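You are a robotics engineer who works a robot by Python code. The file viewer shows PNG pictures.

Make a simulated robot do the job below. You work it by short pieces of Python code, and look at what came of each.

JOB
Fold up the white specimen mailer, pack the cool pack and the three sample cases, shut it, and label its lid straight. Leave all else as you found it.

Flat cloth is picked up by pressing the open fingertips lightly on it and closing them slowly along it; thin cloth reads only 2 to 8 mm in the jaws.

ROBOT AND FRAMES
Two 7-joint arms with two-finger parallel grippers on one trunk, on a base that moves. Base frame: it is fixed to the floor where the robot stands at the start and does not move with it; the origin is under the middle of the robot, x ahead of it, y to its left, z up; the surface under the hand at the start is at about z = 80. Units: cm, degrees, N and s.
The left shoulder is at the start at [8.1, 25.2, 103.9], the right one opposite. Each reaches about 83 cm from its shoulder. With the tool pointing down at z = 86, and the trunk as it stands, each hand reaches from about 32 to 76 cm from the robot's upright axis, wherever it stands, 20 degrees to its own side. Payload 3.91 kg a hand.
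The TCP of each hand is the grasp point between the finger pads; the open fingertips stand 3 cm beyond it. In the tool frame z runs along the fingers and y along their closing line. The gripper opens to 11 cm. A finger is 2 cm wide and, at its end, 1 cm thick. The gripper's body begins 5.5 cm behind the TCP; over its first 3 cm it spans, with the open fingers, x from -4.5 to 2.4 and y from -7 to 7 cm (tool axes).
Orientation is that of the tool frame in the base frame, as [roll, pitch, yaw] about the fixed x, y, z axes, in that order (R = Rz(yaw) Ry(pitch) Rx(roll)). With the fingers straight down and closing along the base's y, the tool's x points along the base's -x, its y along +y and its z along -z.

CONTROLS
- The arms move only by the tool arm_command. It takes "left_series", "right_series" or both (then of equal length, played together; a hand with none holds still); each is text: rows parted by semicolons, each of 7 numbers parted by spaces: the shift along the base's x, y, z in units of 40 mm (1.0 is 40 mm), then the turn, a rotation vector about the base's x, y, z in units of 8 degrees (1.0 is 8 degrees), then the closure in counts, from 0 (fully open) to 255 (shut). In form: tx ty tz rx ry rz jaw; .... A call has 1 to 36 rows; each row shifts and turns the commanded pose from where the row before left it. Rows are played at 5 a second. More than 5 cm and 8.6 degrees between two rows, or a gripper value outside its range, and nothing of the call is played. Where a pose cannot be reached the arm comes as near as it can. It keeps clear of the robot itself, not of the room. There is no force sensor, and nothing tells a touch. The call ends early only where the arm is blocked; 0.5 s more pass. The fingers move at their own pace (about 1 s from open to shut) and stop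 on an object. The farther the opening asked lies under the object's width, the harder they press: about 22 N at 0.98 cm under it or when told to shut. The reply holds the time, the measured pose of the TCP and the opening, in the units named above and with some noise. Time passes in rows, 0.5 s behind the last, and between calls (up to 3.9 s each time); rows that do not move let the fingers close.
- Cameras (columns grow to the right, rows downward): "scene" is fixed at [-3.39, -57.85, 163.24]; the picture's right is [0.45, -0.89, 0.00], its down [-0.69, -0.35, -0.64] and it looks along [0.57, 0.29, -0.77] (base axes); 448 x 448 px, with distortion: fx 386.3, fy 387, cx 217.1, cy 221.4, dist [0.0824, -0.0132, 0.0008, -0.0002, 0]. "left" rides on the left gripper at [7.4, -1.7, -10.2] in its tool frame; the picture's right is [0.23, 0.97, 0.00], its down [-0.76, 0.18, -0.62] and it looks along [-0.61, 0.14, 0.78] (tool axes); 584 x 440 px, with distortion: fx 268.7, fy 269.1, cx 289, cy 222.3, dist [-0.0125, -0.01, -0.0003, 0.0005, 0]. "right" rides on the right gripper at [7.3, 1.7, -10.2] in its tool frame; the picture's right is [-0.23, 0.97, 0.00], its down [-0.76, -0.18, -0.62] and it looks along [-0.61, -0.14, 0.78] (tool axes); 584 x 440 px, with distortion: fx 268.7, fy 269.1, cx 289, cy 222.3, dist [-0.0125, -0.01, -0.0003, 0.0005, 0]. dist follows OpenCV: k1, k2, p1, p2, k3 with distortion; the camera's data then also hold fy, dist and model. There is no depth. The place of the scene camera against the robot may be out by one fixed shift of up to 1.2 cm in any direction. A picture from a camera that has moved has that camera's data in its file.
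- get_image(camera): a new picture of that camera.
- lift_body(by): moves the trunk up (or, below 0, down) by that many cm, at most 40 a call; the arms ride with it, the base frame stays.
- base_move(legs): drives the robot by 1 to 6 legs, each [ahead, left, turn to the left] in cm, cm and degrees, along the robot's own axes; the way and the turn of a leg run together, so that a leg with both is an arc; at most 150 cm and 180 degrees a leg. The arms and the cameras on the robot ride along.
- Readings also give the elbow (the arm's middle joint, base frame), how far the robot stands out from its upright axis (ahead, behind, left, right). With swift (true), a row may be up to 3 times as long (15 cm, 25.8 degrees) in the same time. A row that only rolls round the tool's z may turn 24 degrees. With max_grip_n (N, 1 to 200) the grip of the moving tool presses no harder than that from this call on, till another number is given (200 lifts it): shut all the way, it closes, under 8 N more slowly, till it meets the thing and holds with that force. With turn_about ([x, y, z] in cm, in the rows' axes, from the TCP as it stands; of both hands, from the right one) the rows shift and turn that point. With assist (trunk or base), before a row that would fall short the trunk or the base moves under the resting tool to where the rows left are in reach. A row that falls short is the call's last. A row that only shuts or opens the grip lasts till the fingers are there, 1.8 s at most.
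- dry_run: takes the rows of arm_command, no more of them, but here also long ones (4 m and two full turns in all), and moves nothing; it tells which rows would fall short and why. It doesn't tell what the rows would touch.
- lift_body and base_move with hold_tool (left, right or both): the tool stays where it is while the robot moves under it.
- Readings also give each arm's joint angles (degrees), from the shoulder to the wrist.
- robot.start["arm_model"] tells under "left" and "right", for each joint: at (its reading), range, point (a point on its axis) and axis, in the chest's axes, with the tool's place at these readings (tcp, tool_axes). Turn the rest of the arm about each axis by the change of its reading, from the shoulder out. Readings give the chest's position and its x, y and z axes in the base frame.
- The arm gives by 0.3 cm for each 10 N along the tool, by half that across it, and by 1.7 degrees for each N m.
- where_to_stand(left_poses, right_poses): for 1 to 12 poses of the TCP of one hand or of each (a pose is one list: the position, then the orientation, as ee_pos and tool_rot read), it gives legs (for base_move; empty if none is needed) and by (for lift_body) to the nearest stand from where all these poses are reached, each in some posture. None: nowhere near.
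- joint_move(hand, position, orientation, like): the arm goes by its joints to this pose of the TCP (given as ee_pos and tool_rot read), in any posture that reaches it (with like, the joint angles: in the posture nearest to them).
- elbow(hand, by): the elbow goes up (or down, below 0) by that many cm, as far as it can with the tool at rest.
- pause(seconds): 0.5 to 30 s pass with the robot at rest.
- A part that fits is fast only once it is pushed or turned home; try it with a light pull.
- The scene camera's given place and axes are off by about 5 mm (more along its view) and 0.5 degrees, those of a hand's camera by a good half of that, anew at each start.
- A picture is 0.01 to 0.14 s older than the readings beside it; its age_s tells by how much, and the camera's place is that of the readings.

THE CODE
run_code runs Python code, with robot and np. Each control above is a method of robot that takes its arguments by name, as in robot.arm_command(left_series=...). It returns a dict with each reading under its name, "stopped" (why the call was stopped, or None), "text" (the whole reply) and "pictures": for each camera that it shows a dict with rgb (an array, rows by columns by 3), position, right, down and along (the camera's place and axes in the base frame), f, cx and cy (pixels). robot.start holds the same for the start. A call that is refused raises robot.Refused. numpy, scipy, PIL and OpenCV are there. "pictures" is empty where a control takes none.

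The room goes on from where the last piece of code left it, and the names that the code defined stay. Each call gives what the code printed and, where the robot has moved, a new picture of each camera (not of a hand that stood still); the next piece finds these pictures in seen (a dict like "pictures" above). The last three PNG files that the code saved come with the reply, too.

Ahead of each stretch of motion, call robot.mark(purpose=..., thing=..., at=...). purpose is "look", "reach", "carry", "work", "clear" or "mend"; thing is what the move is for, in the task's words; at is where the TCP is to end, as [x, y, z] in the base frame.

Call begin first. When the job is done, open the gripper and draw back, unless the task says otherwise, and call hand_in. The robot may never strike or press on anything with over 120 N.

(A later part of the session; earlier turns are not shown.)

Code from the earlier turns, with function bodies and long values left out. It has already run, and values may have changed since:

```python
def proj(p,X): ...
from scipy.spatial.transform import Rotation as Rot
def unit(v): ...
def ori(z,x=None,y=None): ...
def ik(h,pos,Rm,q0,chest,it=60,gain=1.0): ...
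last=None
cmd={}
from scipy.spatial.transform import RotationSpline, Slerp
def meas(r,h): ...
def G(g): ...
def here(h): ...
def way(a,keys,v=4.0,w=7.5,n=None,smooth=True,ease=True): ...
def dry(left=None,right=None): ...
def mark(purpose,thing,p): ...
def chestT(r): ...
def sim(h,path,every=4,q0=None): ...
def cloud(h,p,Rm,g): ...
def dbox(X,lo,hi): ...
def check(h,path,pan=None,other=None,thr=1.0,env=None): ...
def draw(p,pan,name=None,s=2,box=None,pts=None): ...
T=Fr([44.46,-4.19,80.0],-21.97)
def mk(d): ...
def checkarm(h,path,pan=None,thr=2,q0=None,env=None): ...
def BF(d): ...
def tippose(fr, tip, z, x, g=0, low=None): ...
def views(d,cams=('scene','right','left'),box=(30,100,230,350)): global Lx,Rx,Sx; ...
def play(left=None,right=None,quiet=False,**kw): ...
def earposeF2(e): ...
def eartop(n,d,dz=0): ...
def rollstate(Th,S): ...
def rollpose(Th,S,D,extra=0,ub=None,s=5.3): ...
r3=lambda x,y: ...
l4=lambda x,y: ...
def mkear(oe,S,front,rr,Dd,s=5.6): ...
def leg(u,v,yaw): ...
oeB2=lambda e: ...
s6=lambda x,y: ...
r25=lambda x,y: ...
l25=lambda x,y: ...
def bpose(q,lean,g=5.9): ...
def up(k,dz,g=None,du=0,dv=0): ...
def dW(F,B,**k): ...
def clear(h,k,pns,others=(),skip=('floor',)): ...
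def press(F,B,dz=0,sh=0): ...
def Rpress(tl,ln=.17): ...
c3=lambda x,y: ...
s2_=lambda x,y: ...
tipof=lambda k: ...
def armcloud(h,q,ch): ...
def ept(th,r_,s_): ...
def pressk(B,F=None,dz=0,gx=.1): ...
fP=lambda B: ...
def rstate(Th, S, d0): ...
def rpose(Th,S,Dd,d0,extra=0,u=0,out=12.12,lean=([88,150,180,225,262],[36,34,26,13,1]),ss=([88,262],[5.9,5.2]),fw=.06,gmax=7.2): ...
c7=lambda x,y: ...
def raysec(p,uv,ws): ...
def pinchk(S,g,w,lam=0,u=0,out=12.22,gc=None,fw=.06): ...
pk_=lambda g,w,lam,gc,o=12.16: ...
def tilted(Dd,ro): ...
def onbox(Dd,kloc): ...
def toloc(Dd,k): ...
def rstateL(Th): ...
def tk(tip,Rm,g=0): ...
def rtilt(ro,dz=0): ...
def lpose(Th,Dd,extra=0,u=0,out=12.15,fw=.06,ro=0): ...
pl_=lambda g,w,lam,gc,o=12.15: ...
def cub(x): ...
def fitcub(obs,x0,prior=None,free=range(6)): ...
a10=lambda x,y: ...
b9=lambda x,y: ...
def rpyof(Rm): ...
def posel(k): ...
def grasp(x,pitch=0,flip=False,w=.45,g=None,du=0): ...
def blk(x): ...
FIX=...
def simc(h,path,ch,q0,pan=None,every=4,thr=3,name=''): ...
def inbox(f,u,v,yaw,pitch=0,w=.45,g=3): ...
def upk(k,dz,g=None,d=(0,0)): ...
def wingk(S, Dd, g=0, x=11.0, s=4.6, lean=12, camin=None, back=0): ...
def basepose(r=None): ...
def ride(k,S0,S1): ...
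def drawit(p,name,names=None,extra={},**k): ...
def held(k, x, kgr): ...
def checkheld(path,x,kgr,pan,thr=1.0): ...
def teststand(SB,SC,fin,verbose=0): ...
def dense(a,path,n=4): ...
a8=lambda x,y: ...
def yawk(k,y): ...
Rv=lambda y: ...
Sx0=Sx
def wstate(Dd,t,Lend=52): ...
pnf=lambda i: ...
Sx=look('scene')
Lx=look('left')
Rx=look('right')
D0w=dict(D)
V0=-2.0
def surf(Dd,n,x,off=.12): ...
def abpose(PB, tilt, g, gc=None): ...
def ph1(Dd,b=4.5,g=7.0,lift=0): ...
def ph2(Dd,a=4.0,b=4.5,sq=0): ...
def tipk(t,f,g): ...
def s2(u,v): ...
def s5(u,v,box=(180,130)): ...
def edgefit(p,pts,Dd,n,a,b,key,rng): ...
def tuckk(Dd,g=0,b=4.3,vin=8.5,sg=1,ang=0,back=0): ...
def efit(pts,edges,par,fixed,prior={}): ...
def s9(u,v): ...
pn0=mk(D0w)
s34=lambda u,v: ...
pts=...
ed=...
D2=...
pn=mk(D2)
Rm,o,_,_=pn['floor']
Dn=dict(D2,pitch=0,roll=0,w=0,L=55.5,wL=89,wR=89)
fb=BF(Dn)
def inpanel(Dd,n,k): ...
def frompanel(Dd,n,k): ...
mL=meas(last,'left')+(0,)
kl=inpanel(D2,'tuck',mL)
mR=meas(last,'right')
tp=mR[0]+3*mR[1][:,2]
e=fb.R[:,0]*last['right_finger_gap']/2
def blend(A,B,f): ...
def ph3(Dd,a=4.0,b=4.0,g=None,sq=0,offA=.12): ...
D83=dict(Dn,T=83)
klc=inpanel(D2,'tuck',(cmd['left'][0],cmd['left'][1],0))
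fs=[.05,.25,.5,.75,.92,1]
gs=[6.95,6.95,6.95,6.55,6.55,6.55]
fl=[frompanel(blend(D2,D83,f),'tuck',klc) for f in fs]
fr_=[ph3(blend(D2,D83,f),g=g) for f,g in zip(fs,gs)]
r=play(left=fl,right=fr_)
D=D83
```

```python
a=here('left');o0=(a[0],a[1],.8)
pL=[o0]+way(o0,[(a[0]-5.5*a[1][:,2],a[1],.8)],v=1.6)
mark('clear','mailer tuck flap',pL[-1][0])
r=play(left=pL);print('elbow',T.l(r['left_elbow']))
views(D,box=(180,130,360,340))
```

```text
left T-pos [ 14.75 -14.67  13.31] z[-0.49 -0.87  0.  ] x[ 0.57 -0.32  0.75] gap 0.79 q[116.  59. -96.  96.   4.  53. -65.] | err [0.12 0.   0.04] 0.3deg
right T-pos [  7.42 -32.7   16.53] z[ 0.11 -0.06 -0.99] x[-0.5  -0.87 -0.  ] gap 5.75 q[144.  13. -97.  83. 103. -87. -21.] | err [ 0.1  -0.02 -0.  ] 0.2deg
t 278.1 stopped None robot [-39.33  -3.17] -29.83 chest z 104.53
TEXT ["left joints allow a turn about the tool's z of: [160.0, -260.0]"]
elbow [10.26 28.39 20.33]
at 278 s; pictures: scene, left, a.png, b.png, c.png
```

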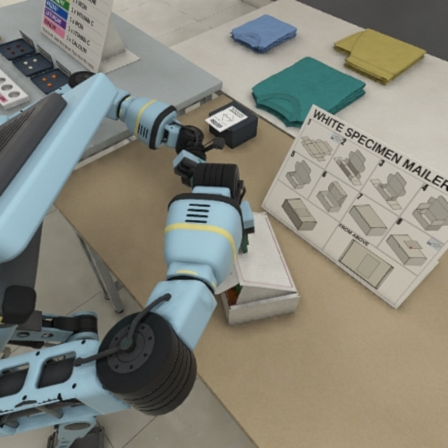

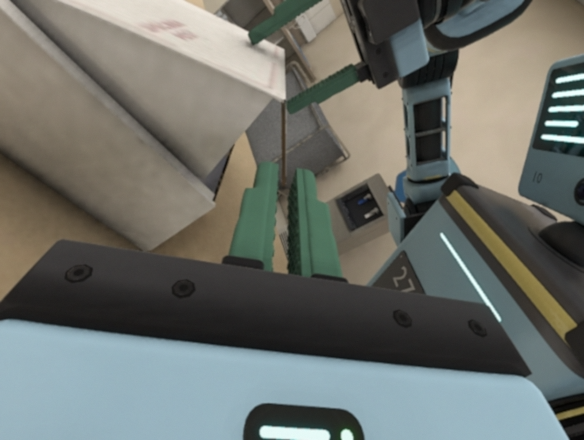

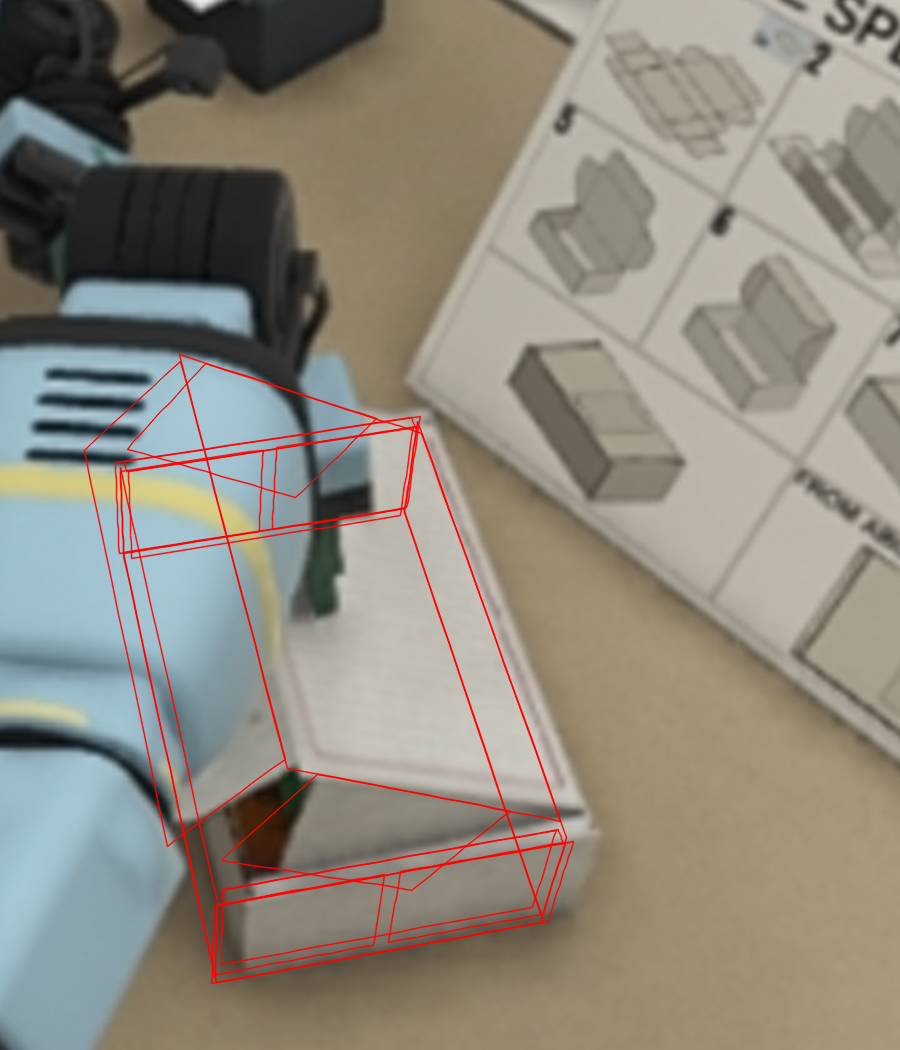

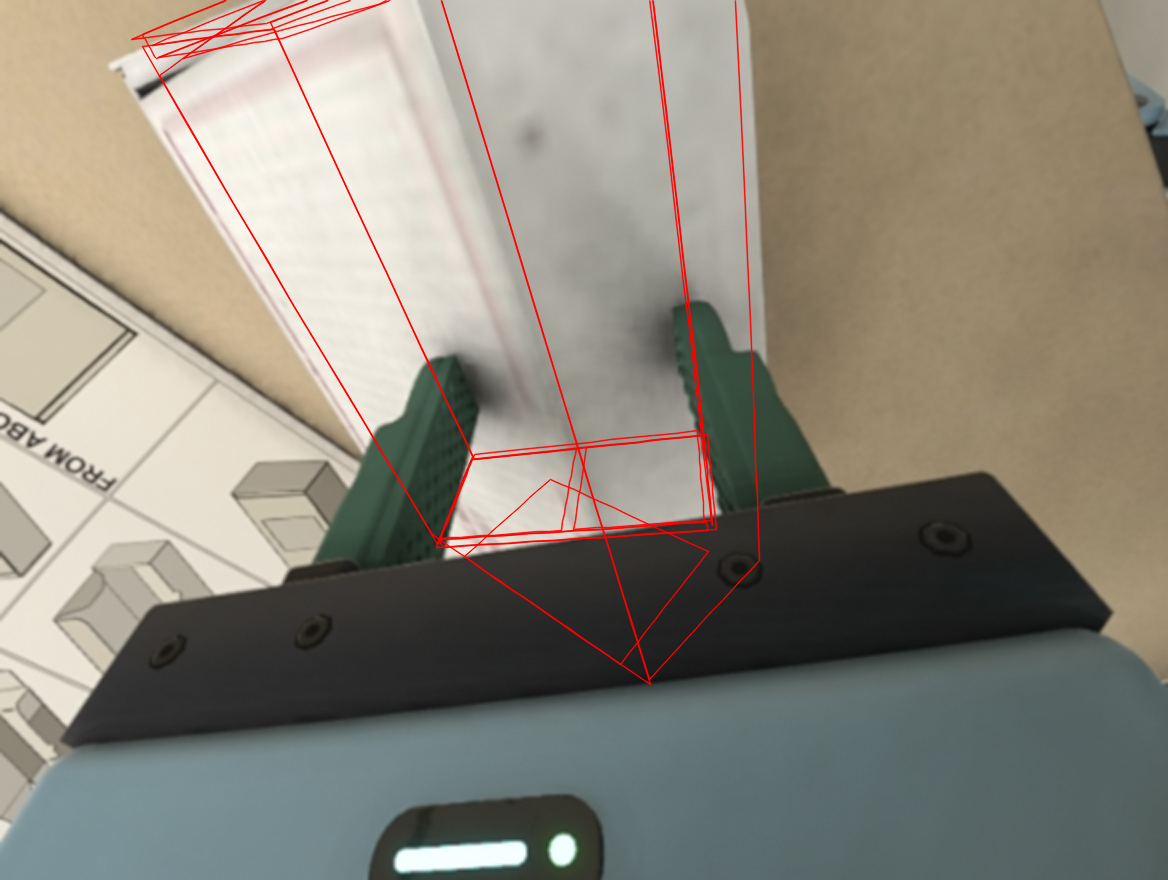

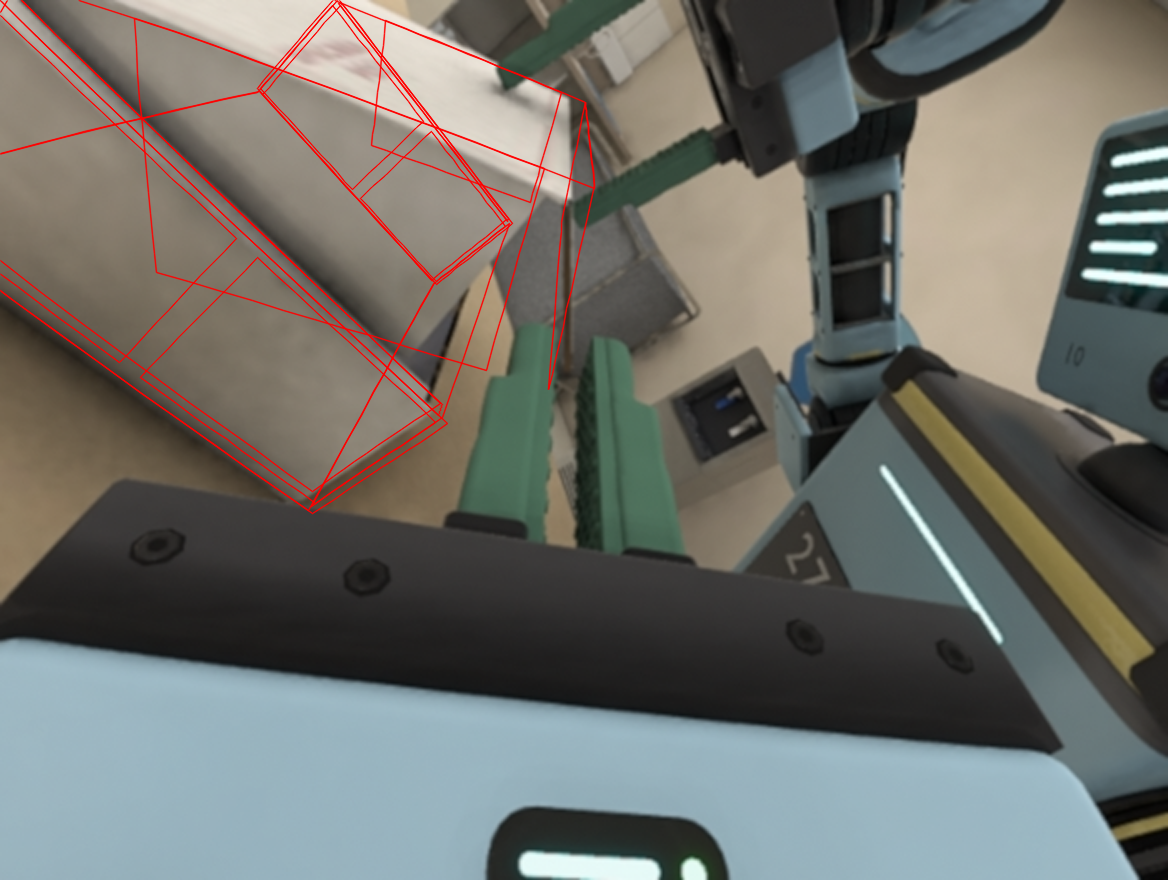

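```python
draw(Sx,{},'a.png',s=9,box=(210,265,310,330))
draw(Lx,{},'c.png',s=3.4,box=(0,0,340,300))
```

```text
at 278 s; pictures: a.png, c.png
```

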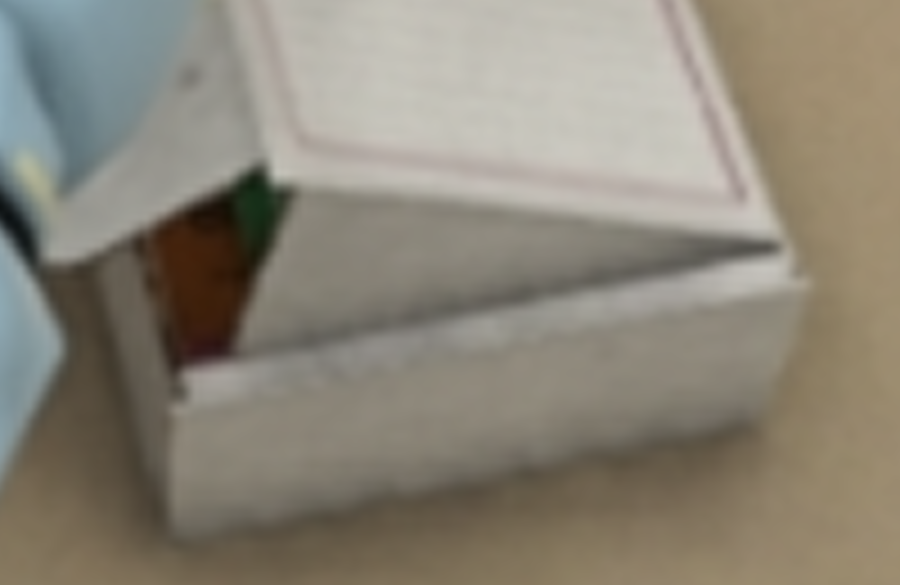

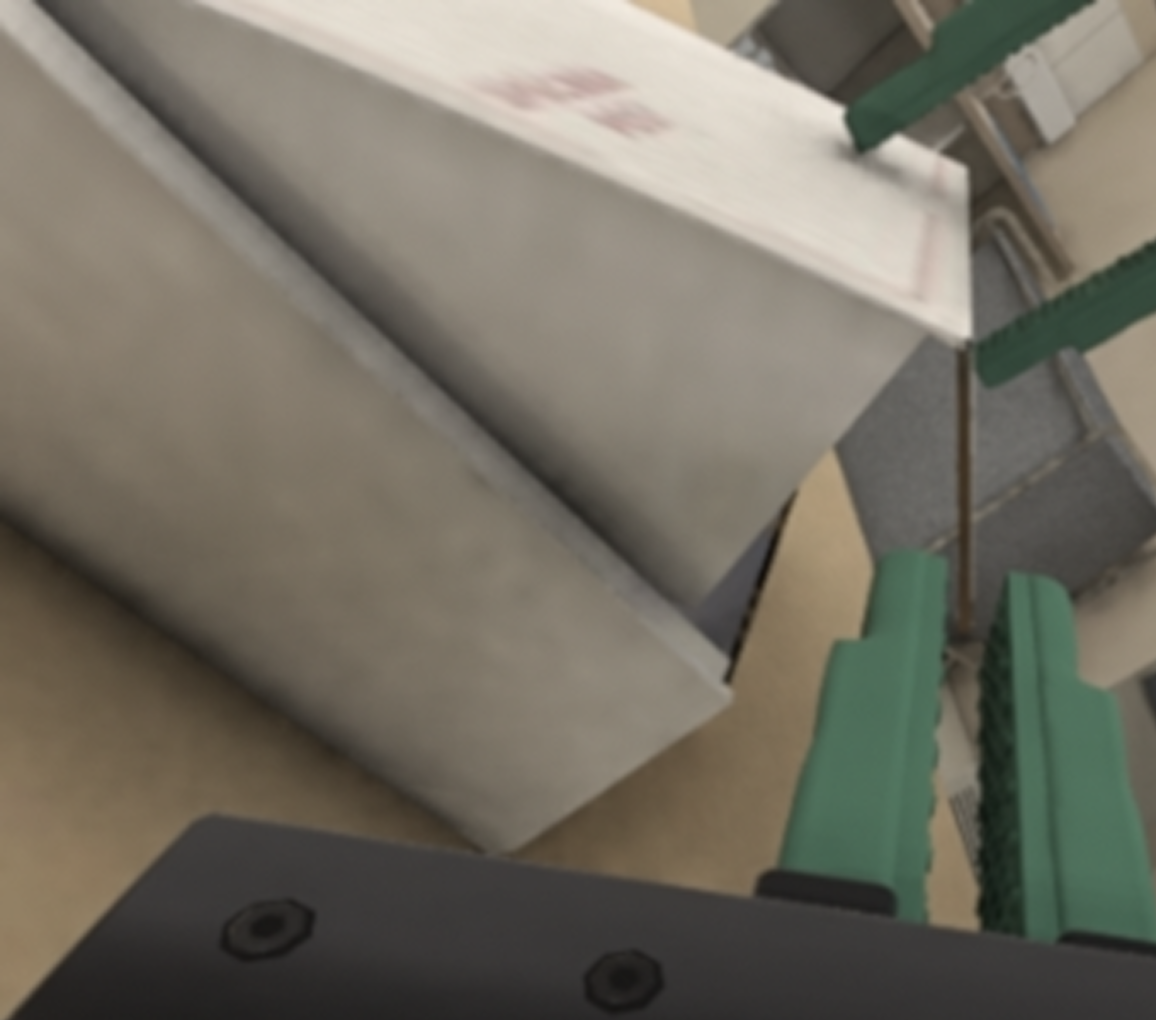

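```python
s9b=lambda u,v:np.array([(u+.5)/9-.5+210,(v+.5)/9-.5+265])
OFF={(-7.8,-7.55):np.array([.49,-.09]),(-7.8,0):np.array([.77,-1.02]),(7.8,-7.55):np.array([-.74,.78]),(7.8,0):np.array([.79,-.42])}
pts=[]
for ab,af in[((-7.8,-7.55),(172,408)),((-7.8,0),(175,540)),((7.8,-7.55),(810,283)),((7.8,0),(765,422))]: pts+=[(Sx,s9b(*af)-OFF[ab],'outerR',ab)]*2
pts+=[(Rx,s2(110,66),'outerR',(7.9,-7.65,-.1)),(Lx,s34(963,347),'lid',(15.05,11.1,-.1)),(Lx,s34(967,166),'lid',(15.05,-11,-.15)),(Lx,s34(733,697),'outerL',(-7.8,7.6,-.1)),(Lx,s34(500,853),'outerL',(-7.8,0,-.1))]
ed=[(Rx,s2(750,60),'tuck',(7.1,-10,-.1),(7.1,10,-.1)),(Rx,s2(765,330),'tuck',(7.1,-10,-.1),(7.1,10,-.1)),
 (Rx,s2(420,0),'lid',(15.05,-11,-.15),(15.05,11,-.15)),(Rx,s2(490,215),'lid',(15.05,-11,-.15),(15.05,11,-.15)),
 (Rx,s2(362,450),'lid',(0,-11,-.2),(0,11,-.2)),
 (Lx,s34(964,400),'tuck',(0,10.6),(6,10.6)),(Lx,s34(965,600),'tuck',(0,10.6),(7,10.6)),
 (Lx,s34(200,0),'lid',(0,11.1,-.1),(15,11.1,-.1)),(Lx,s34(35,0),'bridgeL',(-7.3,.75,-.1),(7.3,.75,-.1)),
 (Lx,s34(0,525),'outerL',(-7.8,0,-.1),(7.8,0,-.1)),(Lx,s34(790,505),'front',(-7.55,-11),(-7.55,11))]
D3=efit(pts,ed,{'u':13.3,'v':-33.8,'yaw':-28,'L':58,'T':72,'pitch':-.5,'roll':.2,'w':.1},D)
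pn=mk(D3);draw(Sx,pn,'a.png',s=5,box=(180,130,360,340));draw(Rx,pn,'b.png');draw(Lx,pn,'c.png')
Rm,o,_,_=pn['floor'];print([round((o+Rm@[a,b,0])[2],2) for a in(-7.6,7.6) for b in(-12,12)])
def ab_now(Dd):
    mR=meas(last,'right');tp=mR[0]+3*mR[1][:,2];e=-mR[1][:,1]*last['right_finger_gap']/2
    print('A in lid',inpanel(Dd,'lid',(tp+e,mR[1],0))[0],'B in tuck',inpanel(Dd,'tuck',(tp-e,mR[1],0))[0])
ab_now(D3)
```

```text
{'u': 13.61, 'v': -33.56, 'yaw': -28.25, 'L': 59.51, 'T': 68.57, 'pitch': -0.37, 'roll': 0.81, 'w': -0.13} res [ 0.3  0.2  0.3  0.2 -0.4 -0.5 -0.4 -0.5 -0.9  0.2 -0.9  0.2  0.3 -0.9  0.3 -0.9 -0.6 -0.3  1.4 -1.2 -2.5  2.3  0.7  0.8 -0.1  2.4  0.4  0.5 -1.3  0.4 -1.4
 -1.  -3.  -0.7  0.1 -1.2 -0.3]
[np.float64(-0.25), np.float64(0.09), np.float64(-0.15), np.float64(0.19)]
A in lid [12.03 -2.06 -0.43] B in tuck [ 3.42 -1.9  -0.39]
at 278 s; pictures: a.png, b.png, c.png
```

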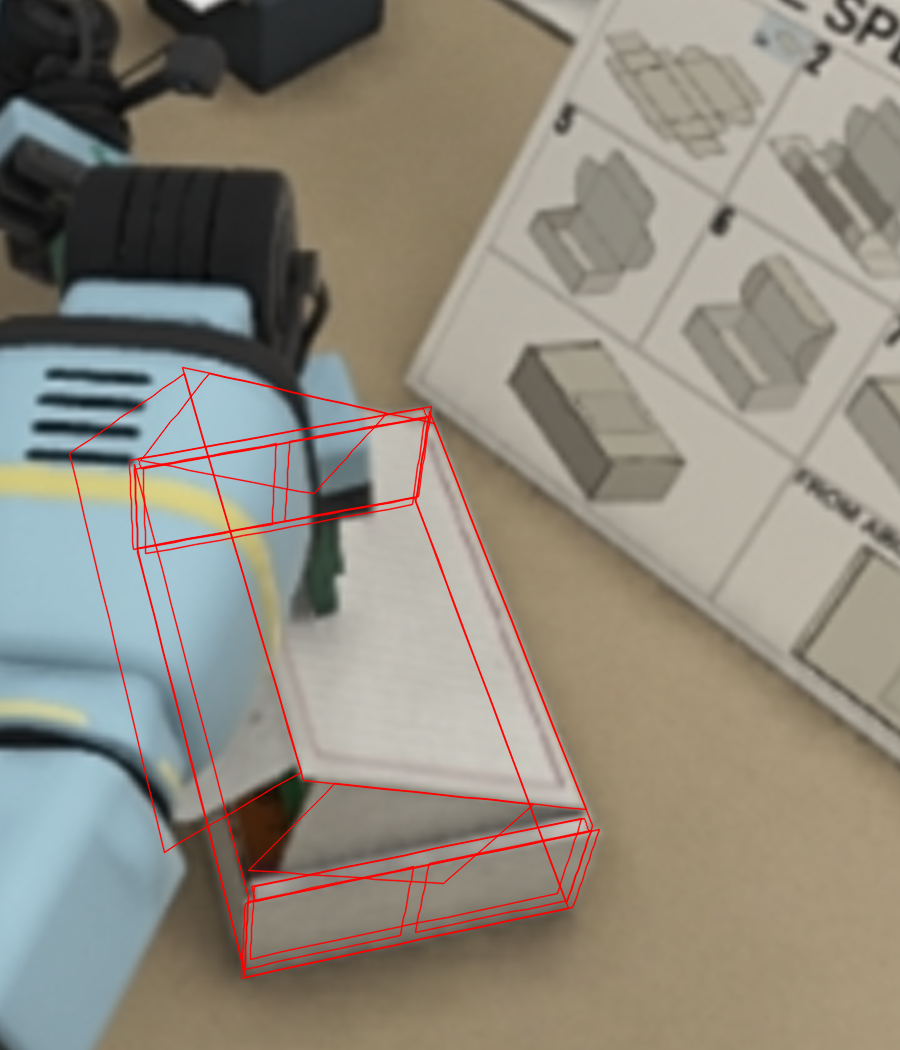

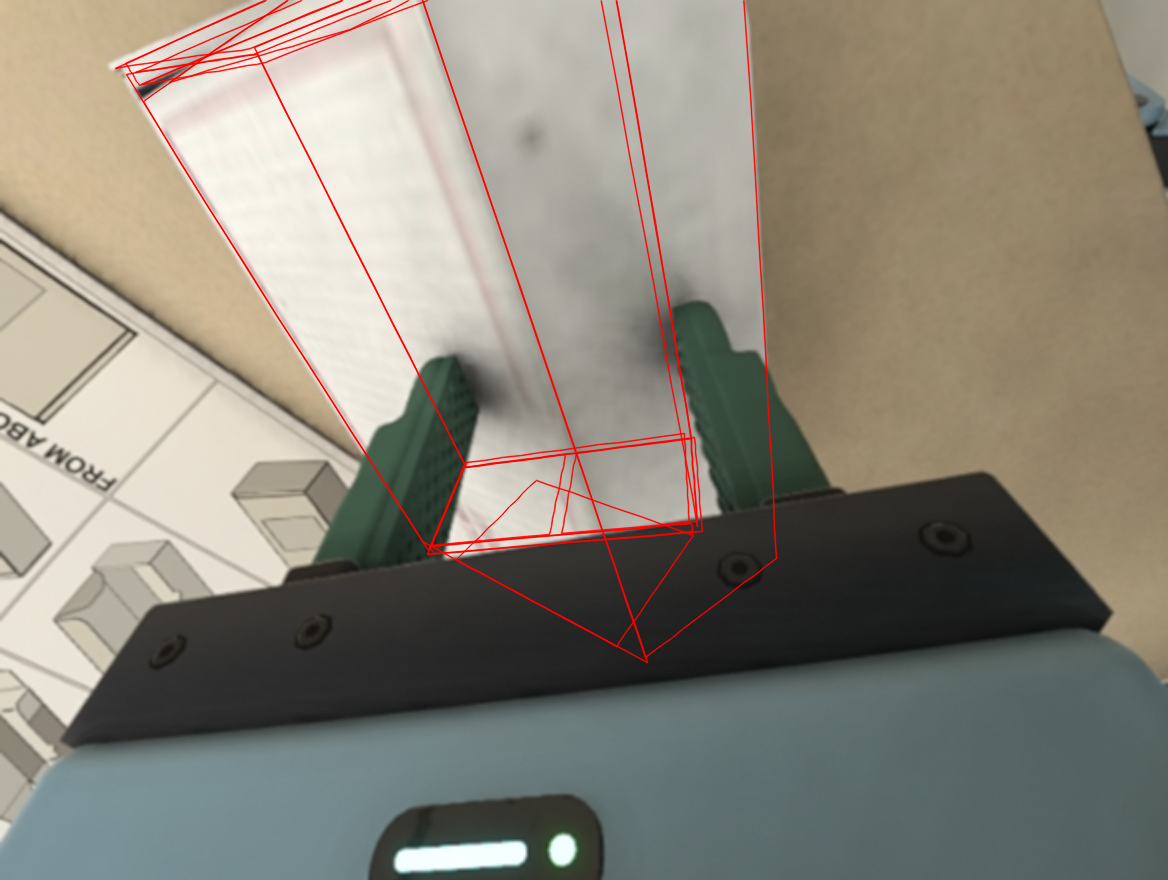

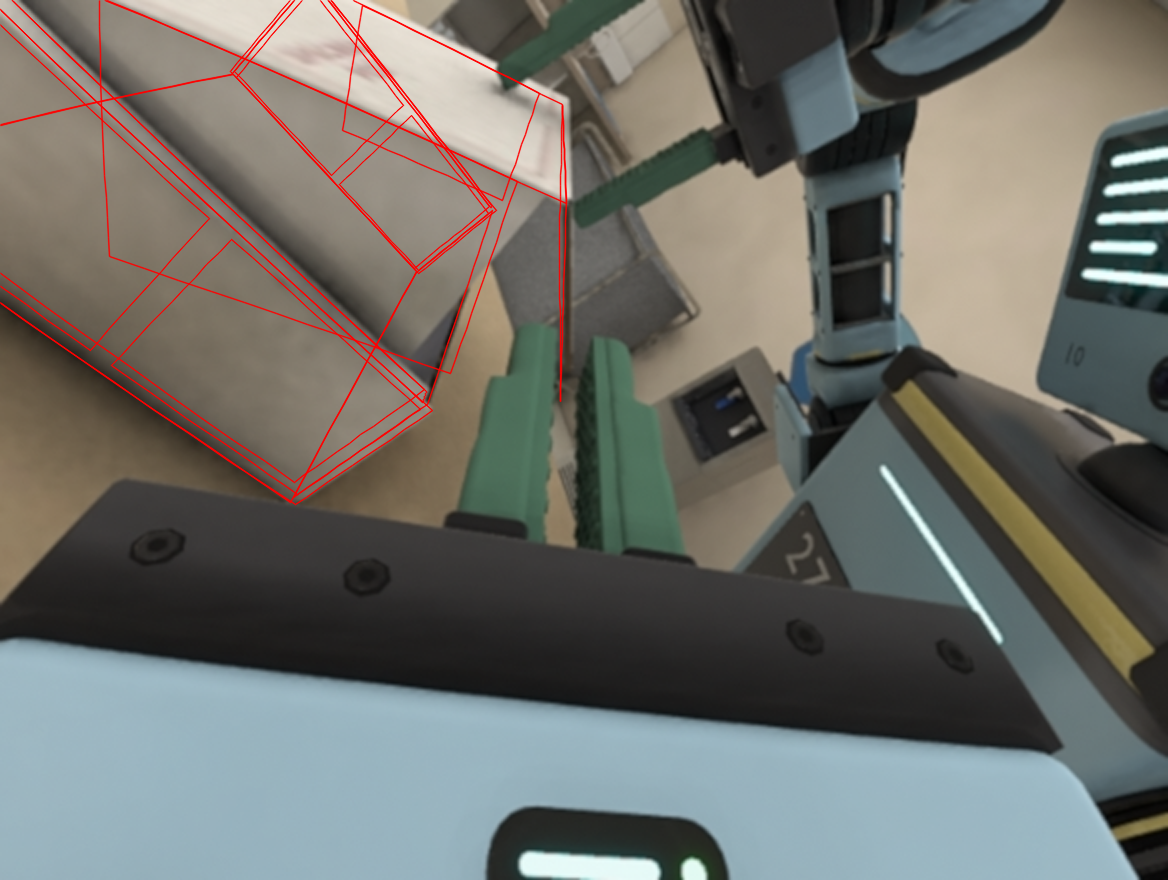

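```python
D=dict(D3,pitch=0,roll=0,w=0,L=59.2,T=68.6);fb=BF(D);pn=dict(mk(D),**FIX)
zb=[np.sin(np.radians(2)),0,-1]
kb=tippose(fb,[8.85,0,5.0],zb,[1,0,0],8)
kb1=tippose(fb,[9.9,0,5.6],zb,[1,0,0],8);kb2=tippose(fb,[10.2,2,11],zb,[1,0,0],8)
a=here('left');sl=Slerp([0,1],Rot.from_matrix([a[1],kb[1]]))
keys=[(fb.w([-3,18.5,17]),sl(.25).as_matrix(),2),(fb.w([6.5,14,18.5]),sl(.75).as_matrix(),6),kb2,kb1]
pL=way(a,keys,v=3.4,w=7.8);print(len(pL))
dd=dense(a,pL+[kb],2)
check('left',dd,pn,other=[here('right')],thr=2.5);checkarm('left',pL,pn,thr=4)
sim('left',pL+[kb],every=3);dry(left=pL+[kb])
qq=sim('left',pL,every=0);ch=chestT(last)
cl=armcloud('left',qq,ch);cr=armcloud('right',np.array(last['right_joint angles']),ch)
print('arm-arm',min(np.linalg.norm(c[0]-d[0])-c[1]-d[1] for c in cl for d in cr))
```

```text
17
left near: {'body-other': '1.58@24(23-35)', 'finger-back': '0.06@35(30-35)', 'finger-lid': '0.14@35(30-35)', 'wrist-other': '1.21@35(33-35)'}
left arm near: {}
   0 [119.  60. -97.  97.   2.  51. -60.] e0.0 elbow [10. 29. 21.]
   3 [ 137.   56. -107.   93.  -17.   46.  -28.] e0.0 elbow [11. 27. 27.]
   6 [ 148.   45. -115.   84.  -35.   51.   -0.] e0.0 elbow [11. 21. 33.]
   9 [ 150.   27. -116.   67.  -47.   65.   20.] e0.0 elbow [11. 12. 36.]
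   12 [ 142.    0. -115.   32.  -54.   83.   26.] e0.0 elbow [ 6. -4. 32.]
   15 [ 134.  -14. -117.   17.  -58.   88.   30.] e3.0 elbow [  2. -10.  28.]
   17 [ 131.  -15. -117.   17.  -60.   87.   31.] e1.9 elbow [  2. -11.  26.]
left min margin 0 max err 3.04
18 rows: left hand would fall short: row 14, 15 (row 14: the arm is stretched; short by 1.8 cm and 3.0 degrees; no clear posture reaches the last pose from here; it does with the base 7.1 cm ahead and -7.1 to the left; it does with the tool turned by [-30.0, 3.0, -1.0] degrees about the base axes; with assist the robot looks for a place from which the rows are in reach)
left min margin 0 max err 3.04
arm-arm 3.528156169044549
at 278 s; pictures: scene
```

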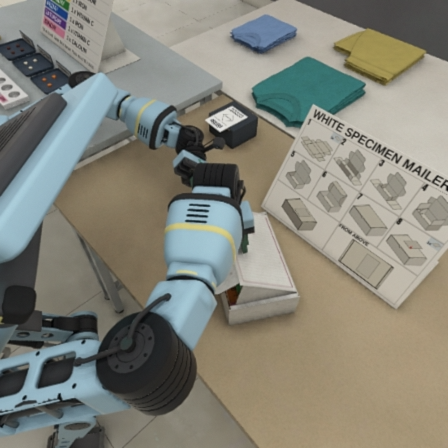

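```python
from scipy.spatial import cKDTree
ch=chestT(last);tr=cKDTree(np.vstack(list(cloud('right',*here('right')).values())))
def brace(phi,lam,g,xs,vt=-2.5,wt=5.8,du=0):
    p_,l_=np.radians(phi),np.radians(lam)
    z=unit([np.sin(l_),-np.sin(p_)*np.cos(l_),-np.cos(p_)*np.cos(l_)])
    x={'away':[1,0,0],'toward':[-1,0,0],'right':[0,-1,0],'left':[0,1,0]}[xs]
    Rl=ori(z,x=x);y=Rl[:,1]*np.sign(Rl[1,1])
    tip=np.array([9,vt,wt])+(y*(g/2+.5) if xs in('away','toward') else 0)
    k=tippose(fb,tip,z,x,g);F=np.array([fb.l(p) for p in cloud('left',*k)['finger']]);F=F[F[:,2]<7.9]
    return (k[0]+fb.R@[7.85+du-F[:,0].min(),0,0],k[1],g)
res=[]
for xs in('away','toward','right','left'):
  for phi in(10,20,30,40):
    for lam in(-5,2,10):
      for g in((0,3,6) if xs in('away','toward') else (0,)):
        k=brace(phi,lam,g,xs);cl=cloud('left',*k);X=np.vstack([v for n,v in cl.items() if n!='finger'])
        dmin=min(dbox((X-o)@Rm,lo,hi).min() for n,(Rm,o,lo,hi) in pn.items());do=tr.query(X)[0].min()-1
        if dmin<.6 or do<1: continue
        q=np.array([140,10,-110,45,-50,70,20 if xs=='away' else (-60 if xs=='right' else (110 if xs=='left' else -150))],float)
        q,e,ps=ik('left',k[0],k[1],q,ch,it=40)
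        res.append((xs,phi,lam,g,round(dmin,1),round(do,1),round(e,2),q.round(0)))
for r_ in res:
    if r_[6]<.3: print(r_)
```

```text
('away', 10, 2, 6, np.float64(2.1), np.float64(1.6), np.float64(0.19), array([128., -11., -97.,  14., -73.,  85.,  27.]))
('away', 20, 2, 0, np.float64(1.1), np.float64(1.9), np.float64(0.0), array([127.,  -9., -96.,  17., -66.,  81.,  27.]))
('away', 20, 2, 3, np.float64(0.7), np.float64(2.4), np.float64(0.0), array([127.,  -4., -96.,  25., -67.,  79.,  30.]))
('right', 20, 2, 0, np.float64(0.6), np.float64(1.7), np.float64(0.04), array([127., -13., -95.,  11., -66.,  82., -66.]))
('left', 20, 2, 0, np.float64(1.2), np.float64(1.6), np.float64(0.05), array([127., -13., -96.,  11., -66.,  82., 114.]))
('left', 30, 2, 0, np.float64(0.6), np.float64(2.7), np.float64(0.0), array([126.,  -2., -95.,  26., -59.,  74., 115.]))
at 278 s; pictures: none, as the robot has not moved
```

```python
kb=brace(18,2,4,'away',vt=-1.8,wt=6.0);print(fb.l(kb[0]+3*kb[1][:,2]))
sh=lambda k,d:(k[0]+fb.R@np.array(d,float),k[1],k[2])
kb1=sh(kb,[.6,.6,.6]);kb2=sh(kb,[.7,4.5,5])
a=here('left');sl=Slerp([0,1],Rot.from_matrix([a[1],kb[1]]))
keys=[(fb.w([-3,18,17]),sl(.3).as_matrix(),2),(fb.w([6,13.5,17.5]),sl(.85).as_matrix(),4),kb2,kb1]
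pL=way(a,keys,v=3.4,w=7.8);print(len(pL))
dd=dense(a,pL+[kb],2)
check('left',dd,pn,other=[here('right')],thr=2.5);checkarm('left',pL,pn,thr=4)
sim('left',pL+[kb],every=3);dry(left=pL+[kb])
```

```text
[8.97 0.58 5.23]
15
left near: {'finger-back': '0.15@31(24-31)', 'finger-lid': '0.21@31(24-31)', 'body-lid': '1.06@31(29-31)', 'body-wingL': '1.59@31(29-31)', 'body-other': '2.49@31(31-31)'}
left arm near: {}
   0 [119.  60. -97.  97.   2.  51. -60.] e0.0 elbow [10. 29. 21.]
   3 [ 137.   56. -108.   93.  -16.   46.  -26.] e0.0 elbow [11. 27. 27.]
   6 [ 147.   43. -115.   82.  -31.   52.    2.] e0.0 elbow [12. 20. 32.]
   9 [ 148.   24. -117.   62.  -41.   67.   23.] e0.0 elbow [11. 10. 35.]
   12 [ 135.   -1. -115.   25.  -47.   81.   25.] e0.0 elbow [ 7. -5. 29.]
   15 [ 131.   -4. -111.   27.  -53.   76.   29.] e0.0 elbow [ 6. -6. 27.]
left min margin 17 max err 0.00
16 rows: every row is in reach
at 278 s; pictures: scene
```

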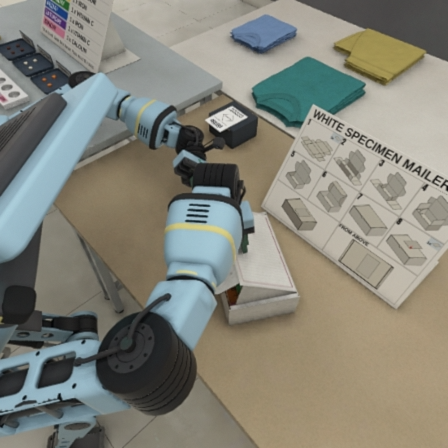

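```python
mark('reach','mailer back wall (to steady it)',kb[0])
pL=way(a,keys+[kb],v=3.2,w=7.8)
check('left',dense(a,pL,3),pn,other=[here('right')],thr=1.0)
r=play(left=pL);print('elbow',T.l(r['left_elbow']))
views(D,box=(180,130,360,340))
```

```text
left near: {'finger-back': '0.15@47(44-47)', 'finger-lid': '0.21@47(44-47)'}
left T-pos [ 22.42 -36.56   8.17] z[-0.11 -0.28 -0.95] x[ 0.89 -0.46  0.04] gap 3.95 q[ 133.   -5. -122.   26.  -41.   75.   26.] | err [ 0.29 -0.13  0.09] 0.5deg
right T-pos [  7.42 -32.73  16.51] z[ 0.1  -0.06 -0.99] x[-0.5  -0.87  0.  ] gap 5.76 q[144.  13. -98.  83. 103. -87. -21.] | err [ 0.1  -0.06 -0.02] 0.1deg
t 281.8 stopped None robot [-39.33  -3.17] -29.83 chest z 104.52
TEXT ["left joints allow a turn about the tool's z of: [200.0, -150.0]"]
elbow [ 5.35 -6.69 27.44]
at 282 s; pictures: scene, left, a.png, b.png, c.png
```

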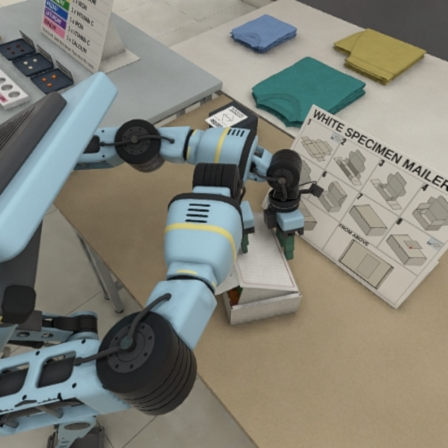

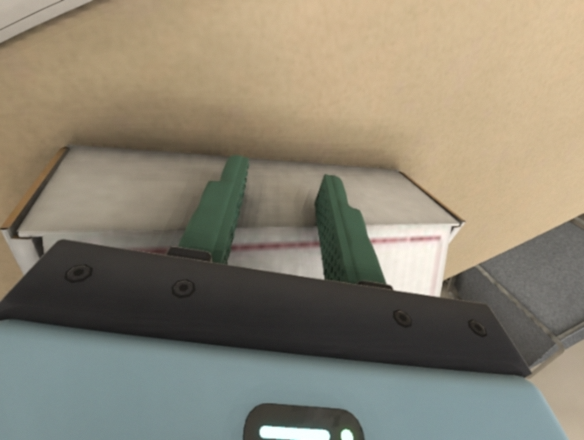

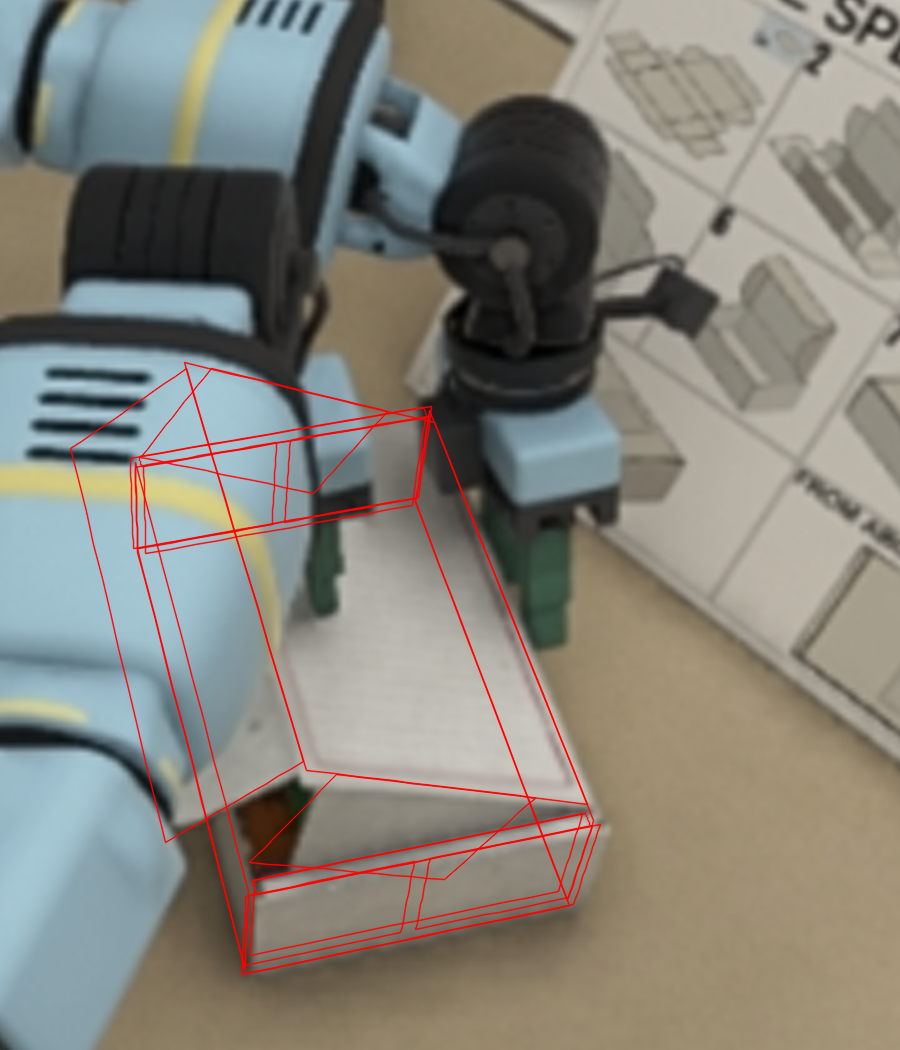

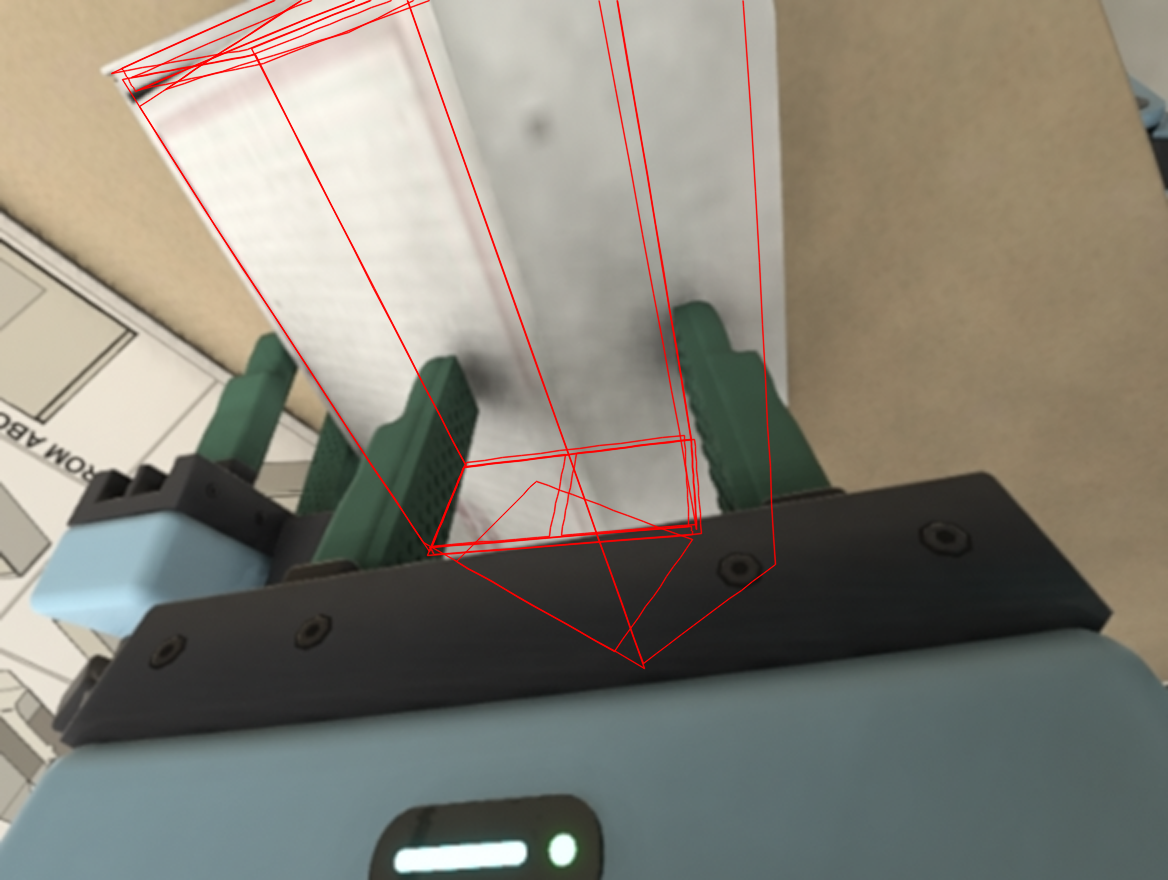

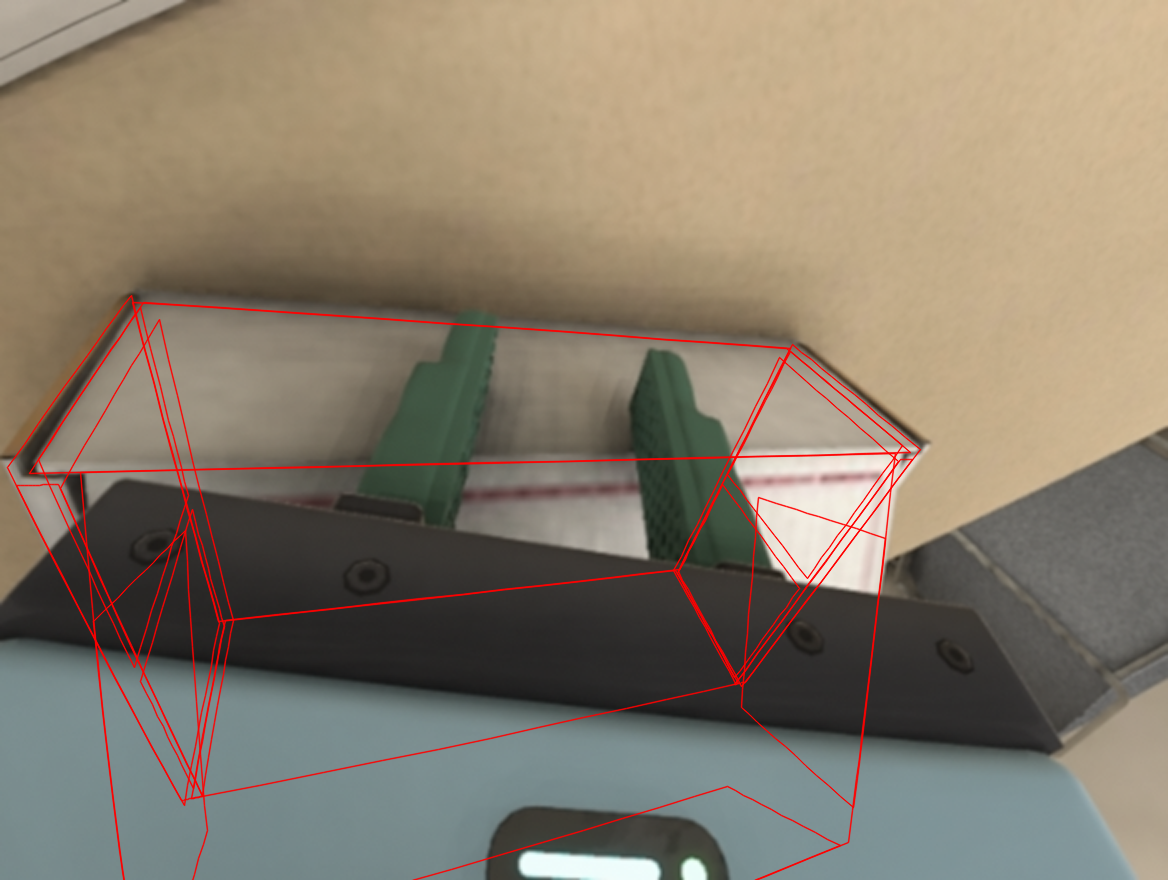

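```python
draw(Sx,{},'a.png',s=9,box=(210,265,310,330))
pts=[(Rx,s2(103,70),'outerR',(7.9,-7.65,-.1)),(Lx,s2(928,444),'outerR',(7.9,-7.65,-.1)),(Lx,s2(798,342),'outerR',(7.9,0,-.1)),(Lx,s2(133,294),'outerL',(7.9,0,-.1)),(Sx,s5(303,785),'lid',(15.05,-11,0))]
ed=[(Rx,s2(778,60),'tuck',(7.1,-10,-.1),(7.1,10,-.1)),(Rx,s2(788,390),'tuck',(7.1,-10,-.1),(7.1,10,-.1)),
 (Rx,s2(434,0),'lid',(15.05,-11,-.15),(15.05,11,-.15)),(Rx,s2(505,215),'lid',(15.05,-11,-.15),(15.05,11,-.15)),
 (Rx,s2(358,450),'lid',(0,-11,-.2),(0,11,-.2)),(Lx,s2(600,455),'lid',(0,-11,-.15),(0,11,-.15)),(Sx,s5(240,810),'tuck',(0,-10.6),(5,-10.6))]
D4=efit(pts,ed,{'u':13.8,'v':-33.7,'yaw':-28,'L':61,'T':62},D)
pn=mk(D4);draw(Rx,pn,'b.png');ab_now(D4)
```

```text
{'u': 13.56, 'v': -33.7, 'yaw': -27.86, 'L': 62.11, 'T': 61.28} res [-1.4 -0.7  0.6  0.9 -0.3 -0.8 -1.3 -0.1 -0.9 -0.2 -0.3  0.4 -0.3  0.4 -0.4  2.8 -0.8]
A in lid [12.   -2.11 -0.75] B in tuck [ 3.06 -1.92 -0.3 ]
at 282 s; pictures: a.png, b.png
```

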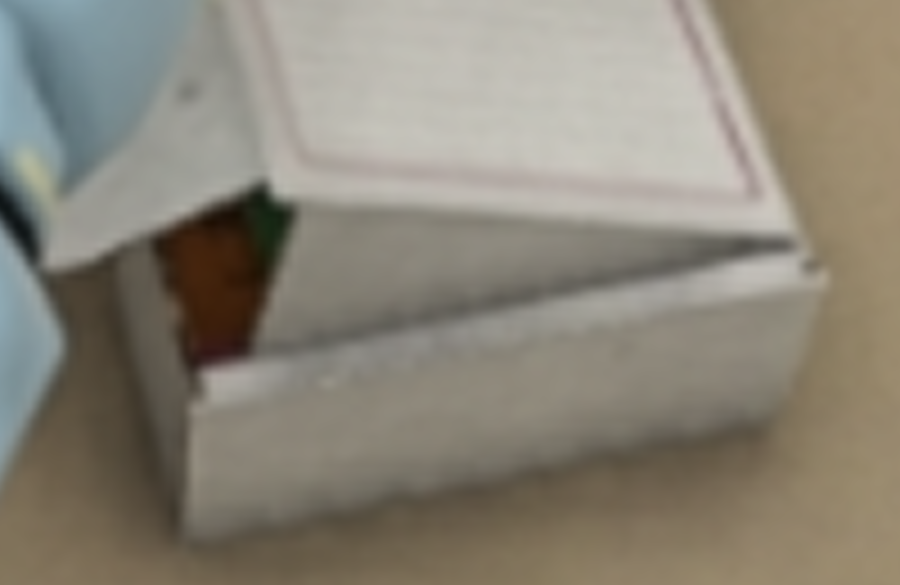

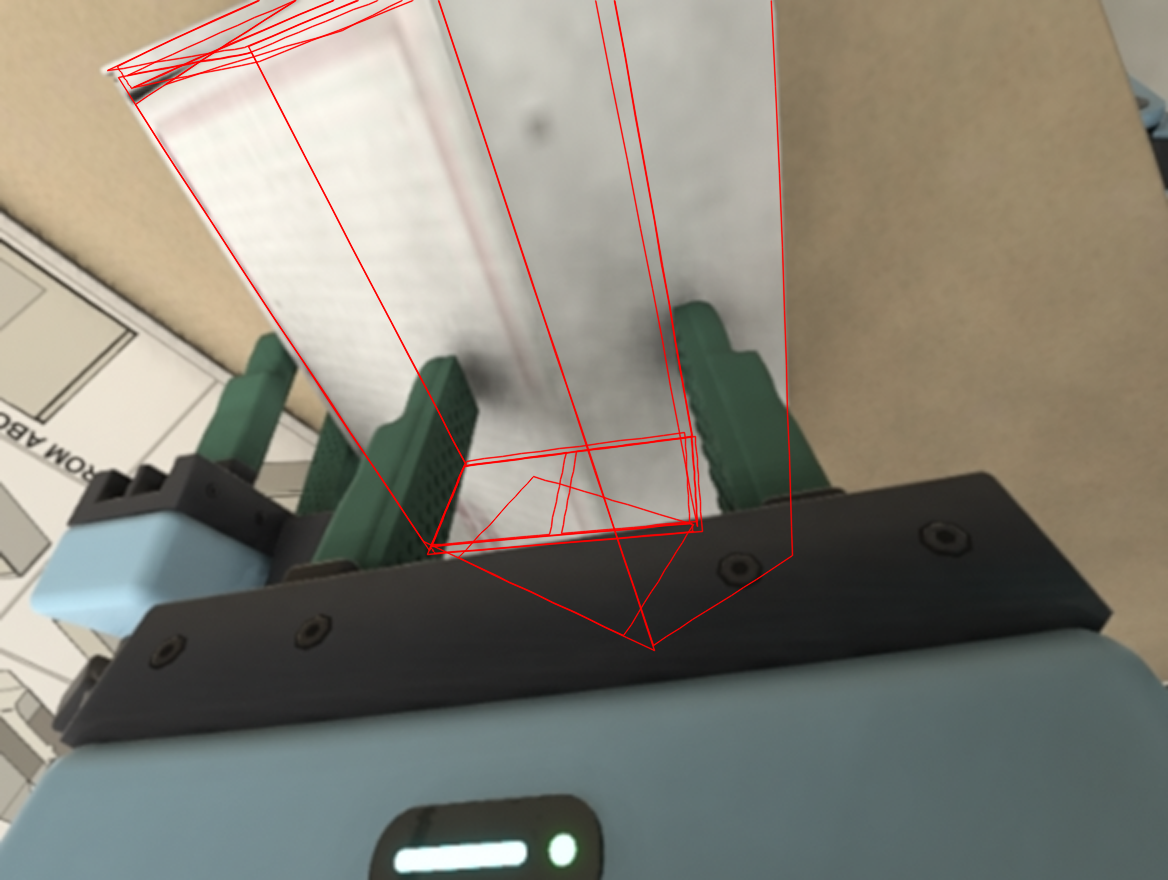

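```python
D=D4;fb=BF(D)
a=here('right');P0=surf(D,'tuck',3.06,.3)
way_=[(62,70),(61.5,80),(59,90),(56.5,99),(56,107),(56,112)]
pR=[]
for L_,T_ in way_:
    d=surf(dict(D,L=L_,T=T_),'tuck',3.06,.3)-P0;pR.append((a[0]+fb.R@d,a[1],5.7));print(L_,T_,d,surf(dict(D,L=L_,T=T_),'tuck',7.1,0))
print(a[2])
mark('work','mailer tuck flap',pR[-1][0])
r=play(right=[(k[0],k[1],a[2]) for k in pR])
D=dict(D,L=56,T=110)
views(D,box=(180,130,360,340))
```

```text
62 70 [ 0.26  0.   -0.37] [-10.92  -2.     9.89]
61.5 80 [ 0.66 -0.   -0.63] [-10.   -2.    9.2]
59 90 [ 1.29  0.   -0.33] [-8.91 -2.    9.24]
56.5 99 [ 1.93 -0.    0.04] [-7.85 -2.    9.42]
56 107 [ 2.36 -0.   -0.03] [-6.91 -2.    9.2 ]
56 112 [ 2.61 -0.   -0.13] [-6.31 -2.    9.04]
5.700674577883796
left T-pos [ 22.45 -36.54   8.18] z[-0.11 -0.28 -0.95] x[ 0.89 -0.46  0.04] gap 3.97 q[ 133.   -5. -122.   26.  -41.   75.   26.] | err [ 0.32 -0.12  0.1 ] 0.5deg
right T-pos [  9.49 -33.95  16.44] z[ 0.1  -0.06 -0.99] x[-0.49 -0.87  0.  ] gap 5.85 q[142.  11. -97.  76. 103. -88. -26.] | err [-0.14 -0.06  0.03] 0.4deg
t 283.2 stopped None robot [-39.33  -3.17] -29.83 chest z 104.51
TEXT ["right joints allow a turn about the tool's z of: [150.0, -140.0]"]
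at 283 s; pictures: scene, right, a.png, b.png, c.png
```

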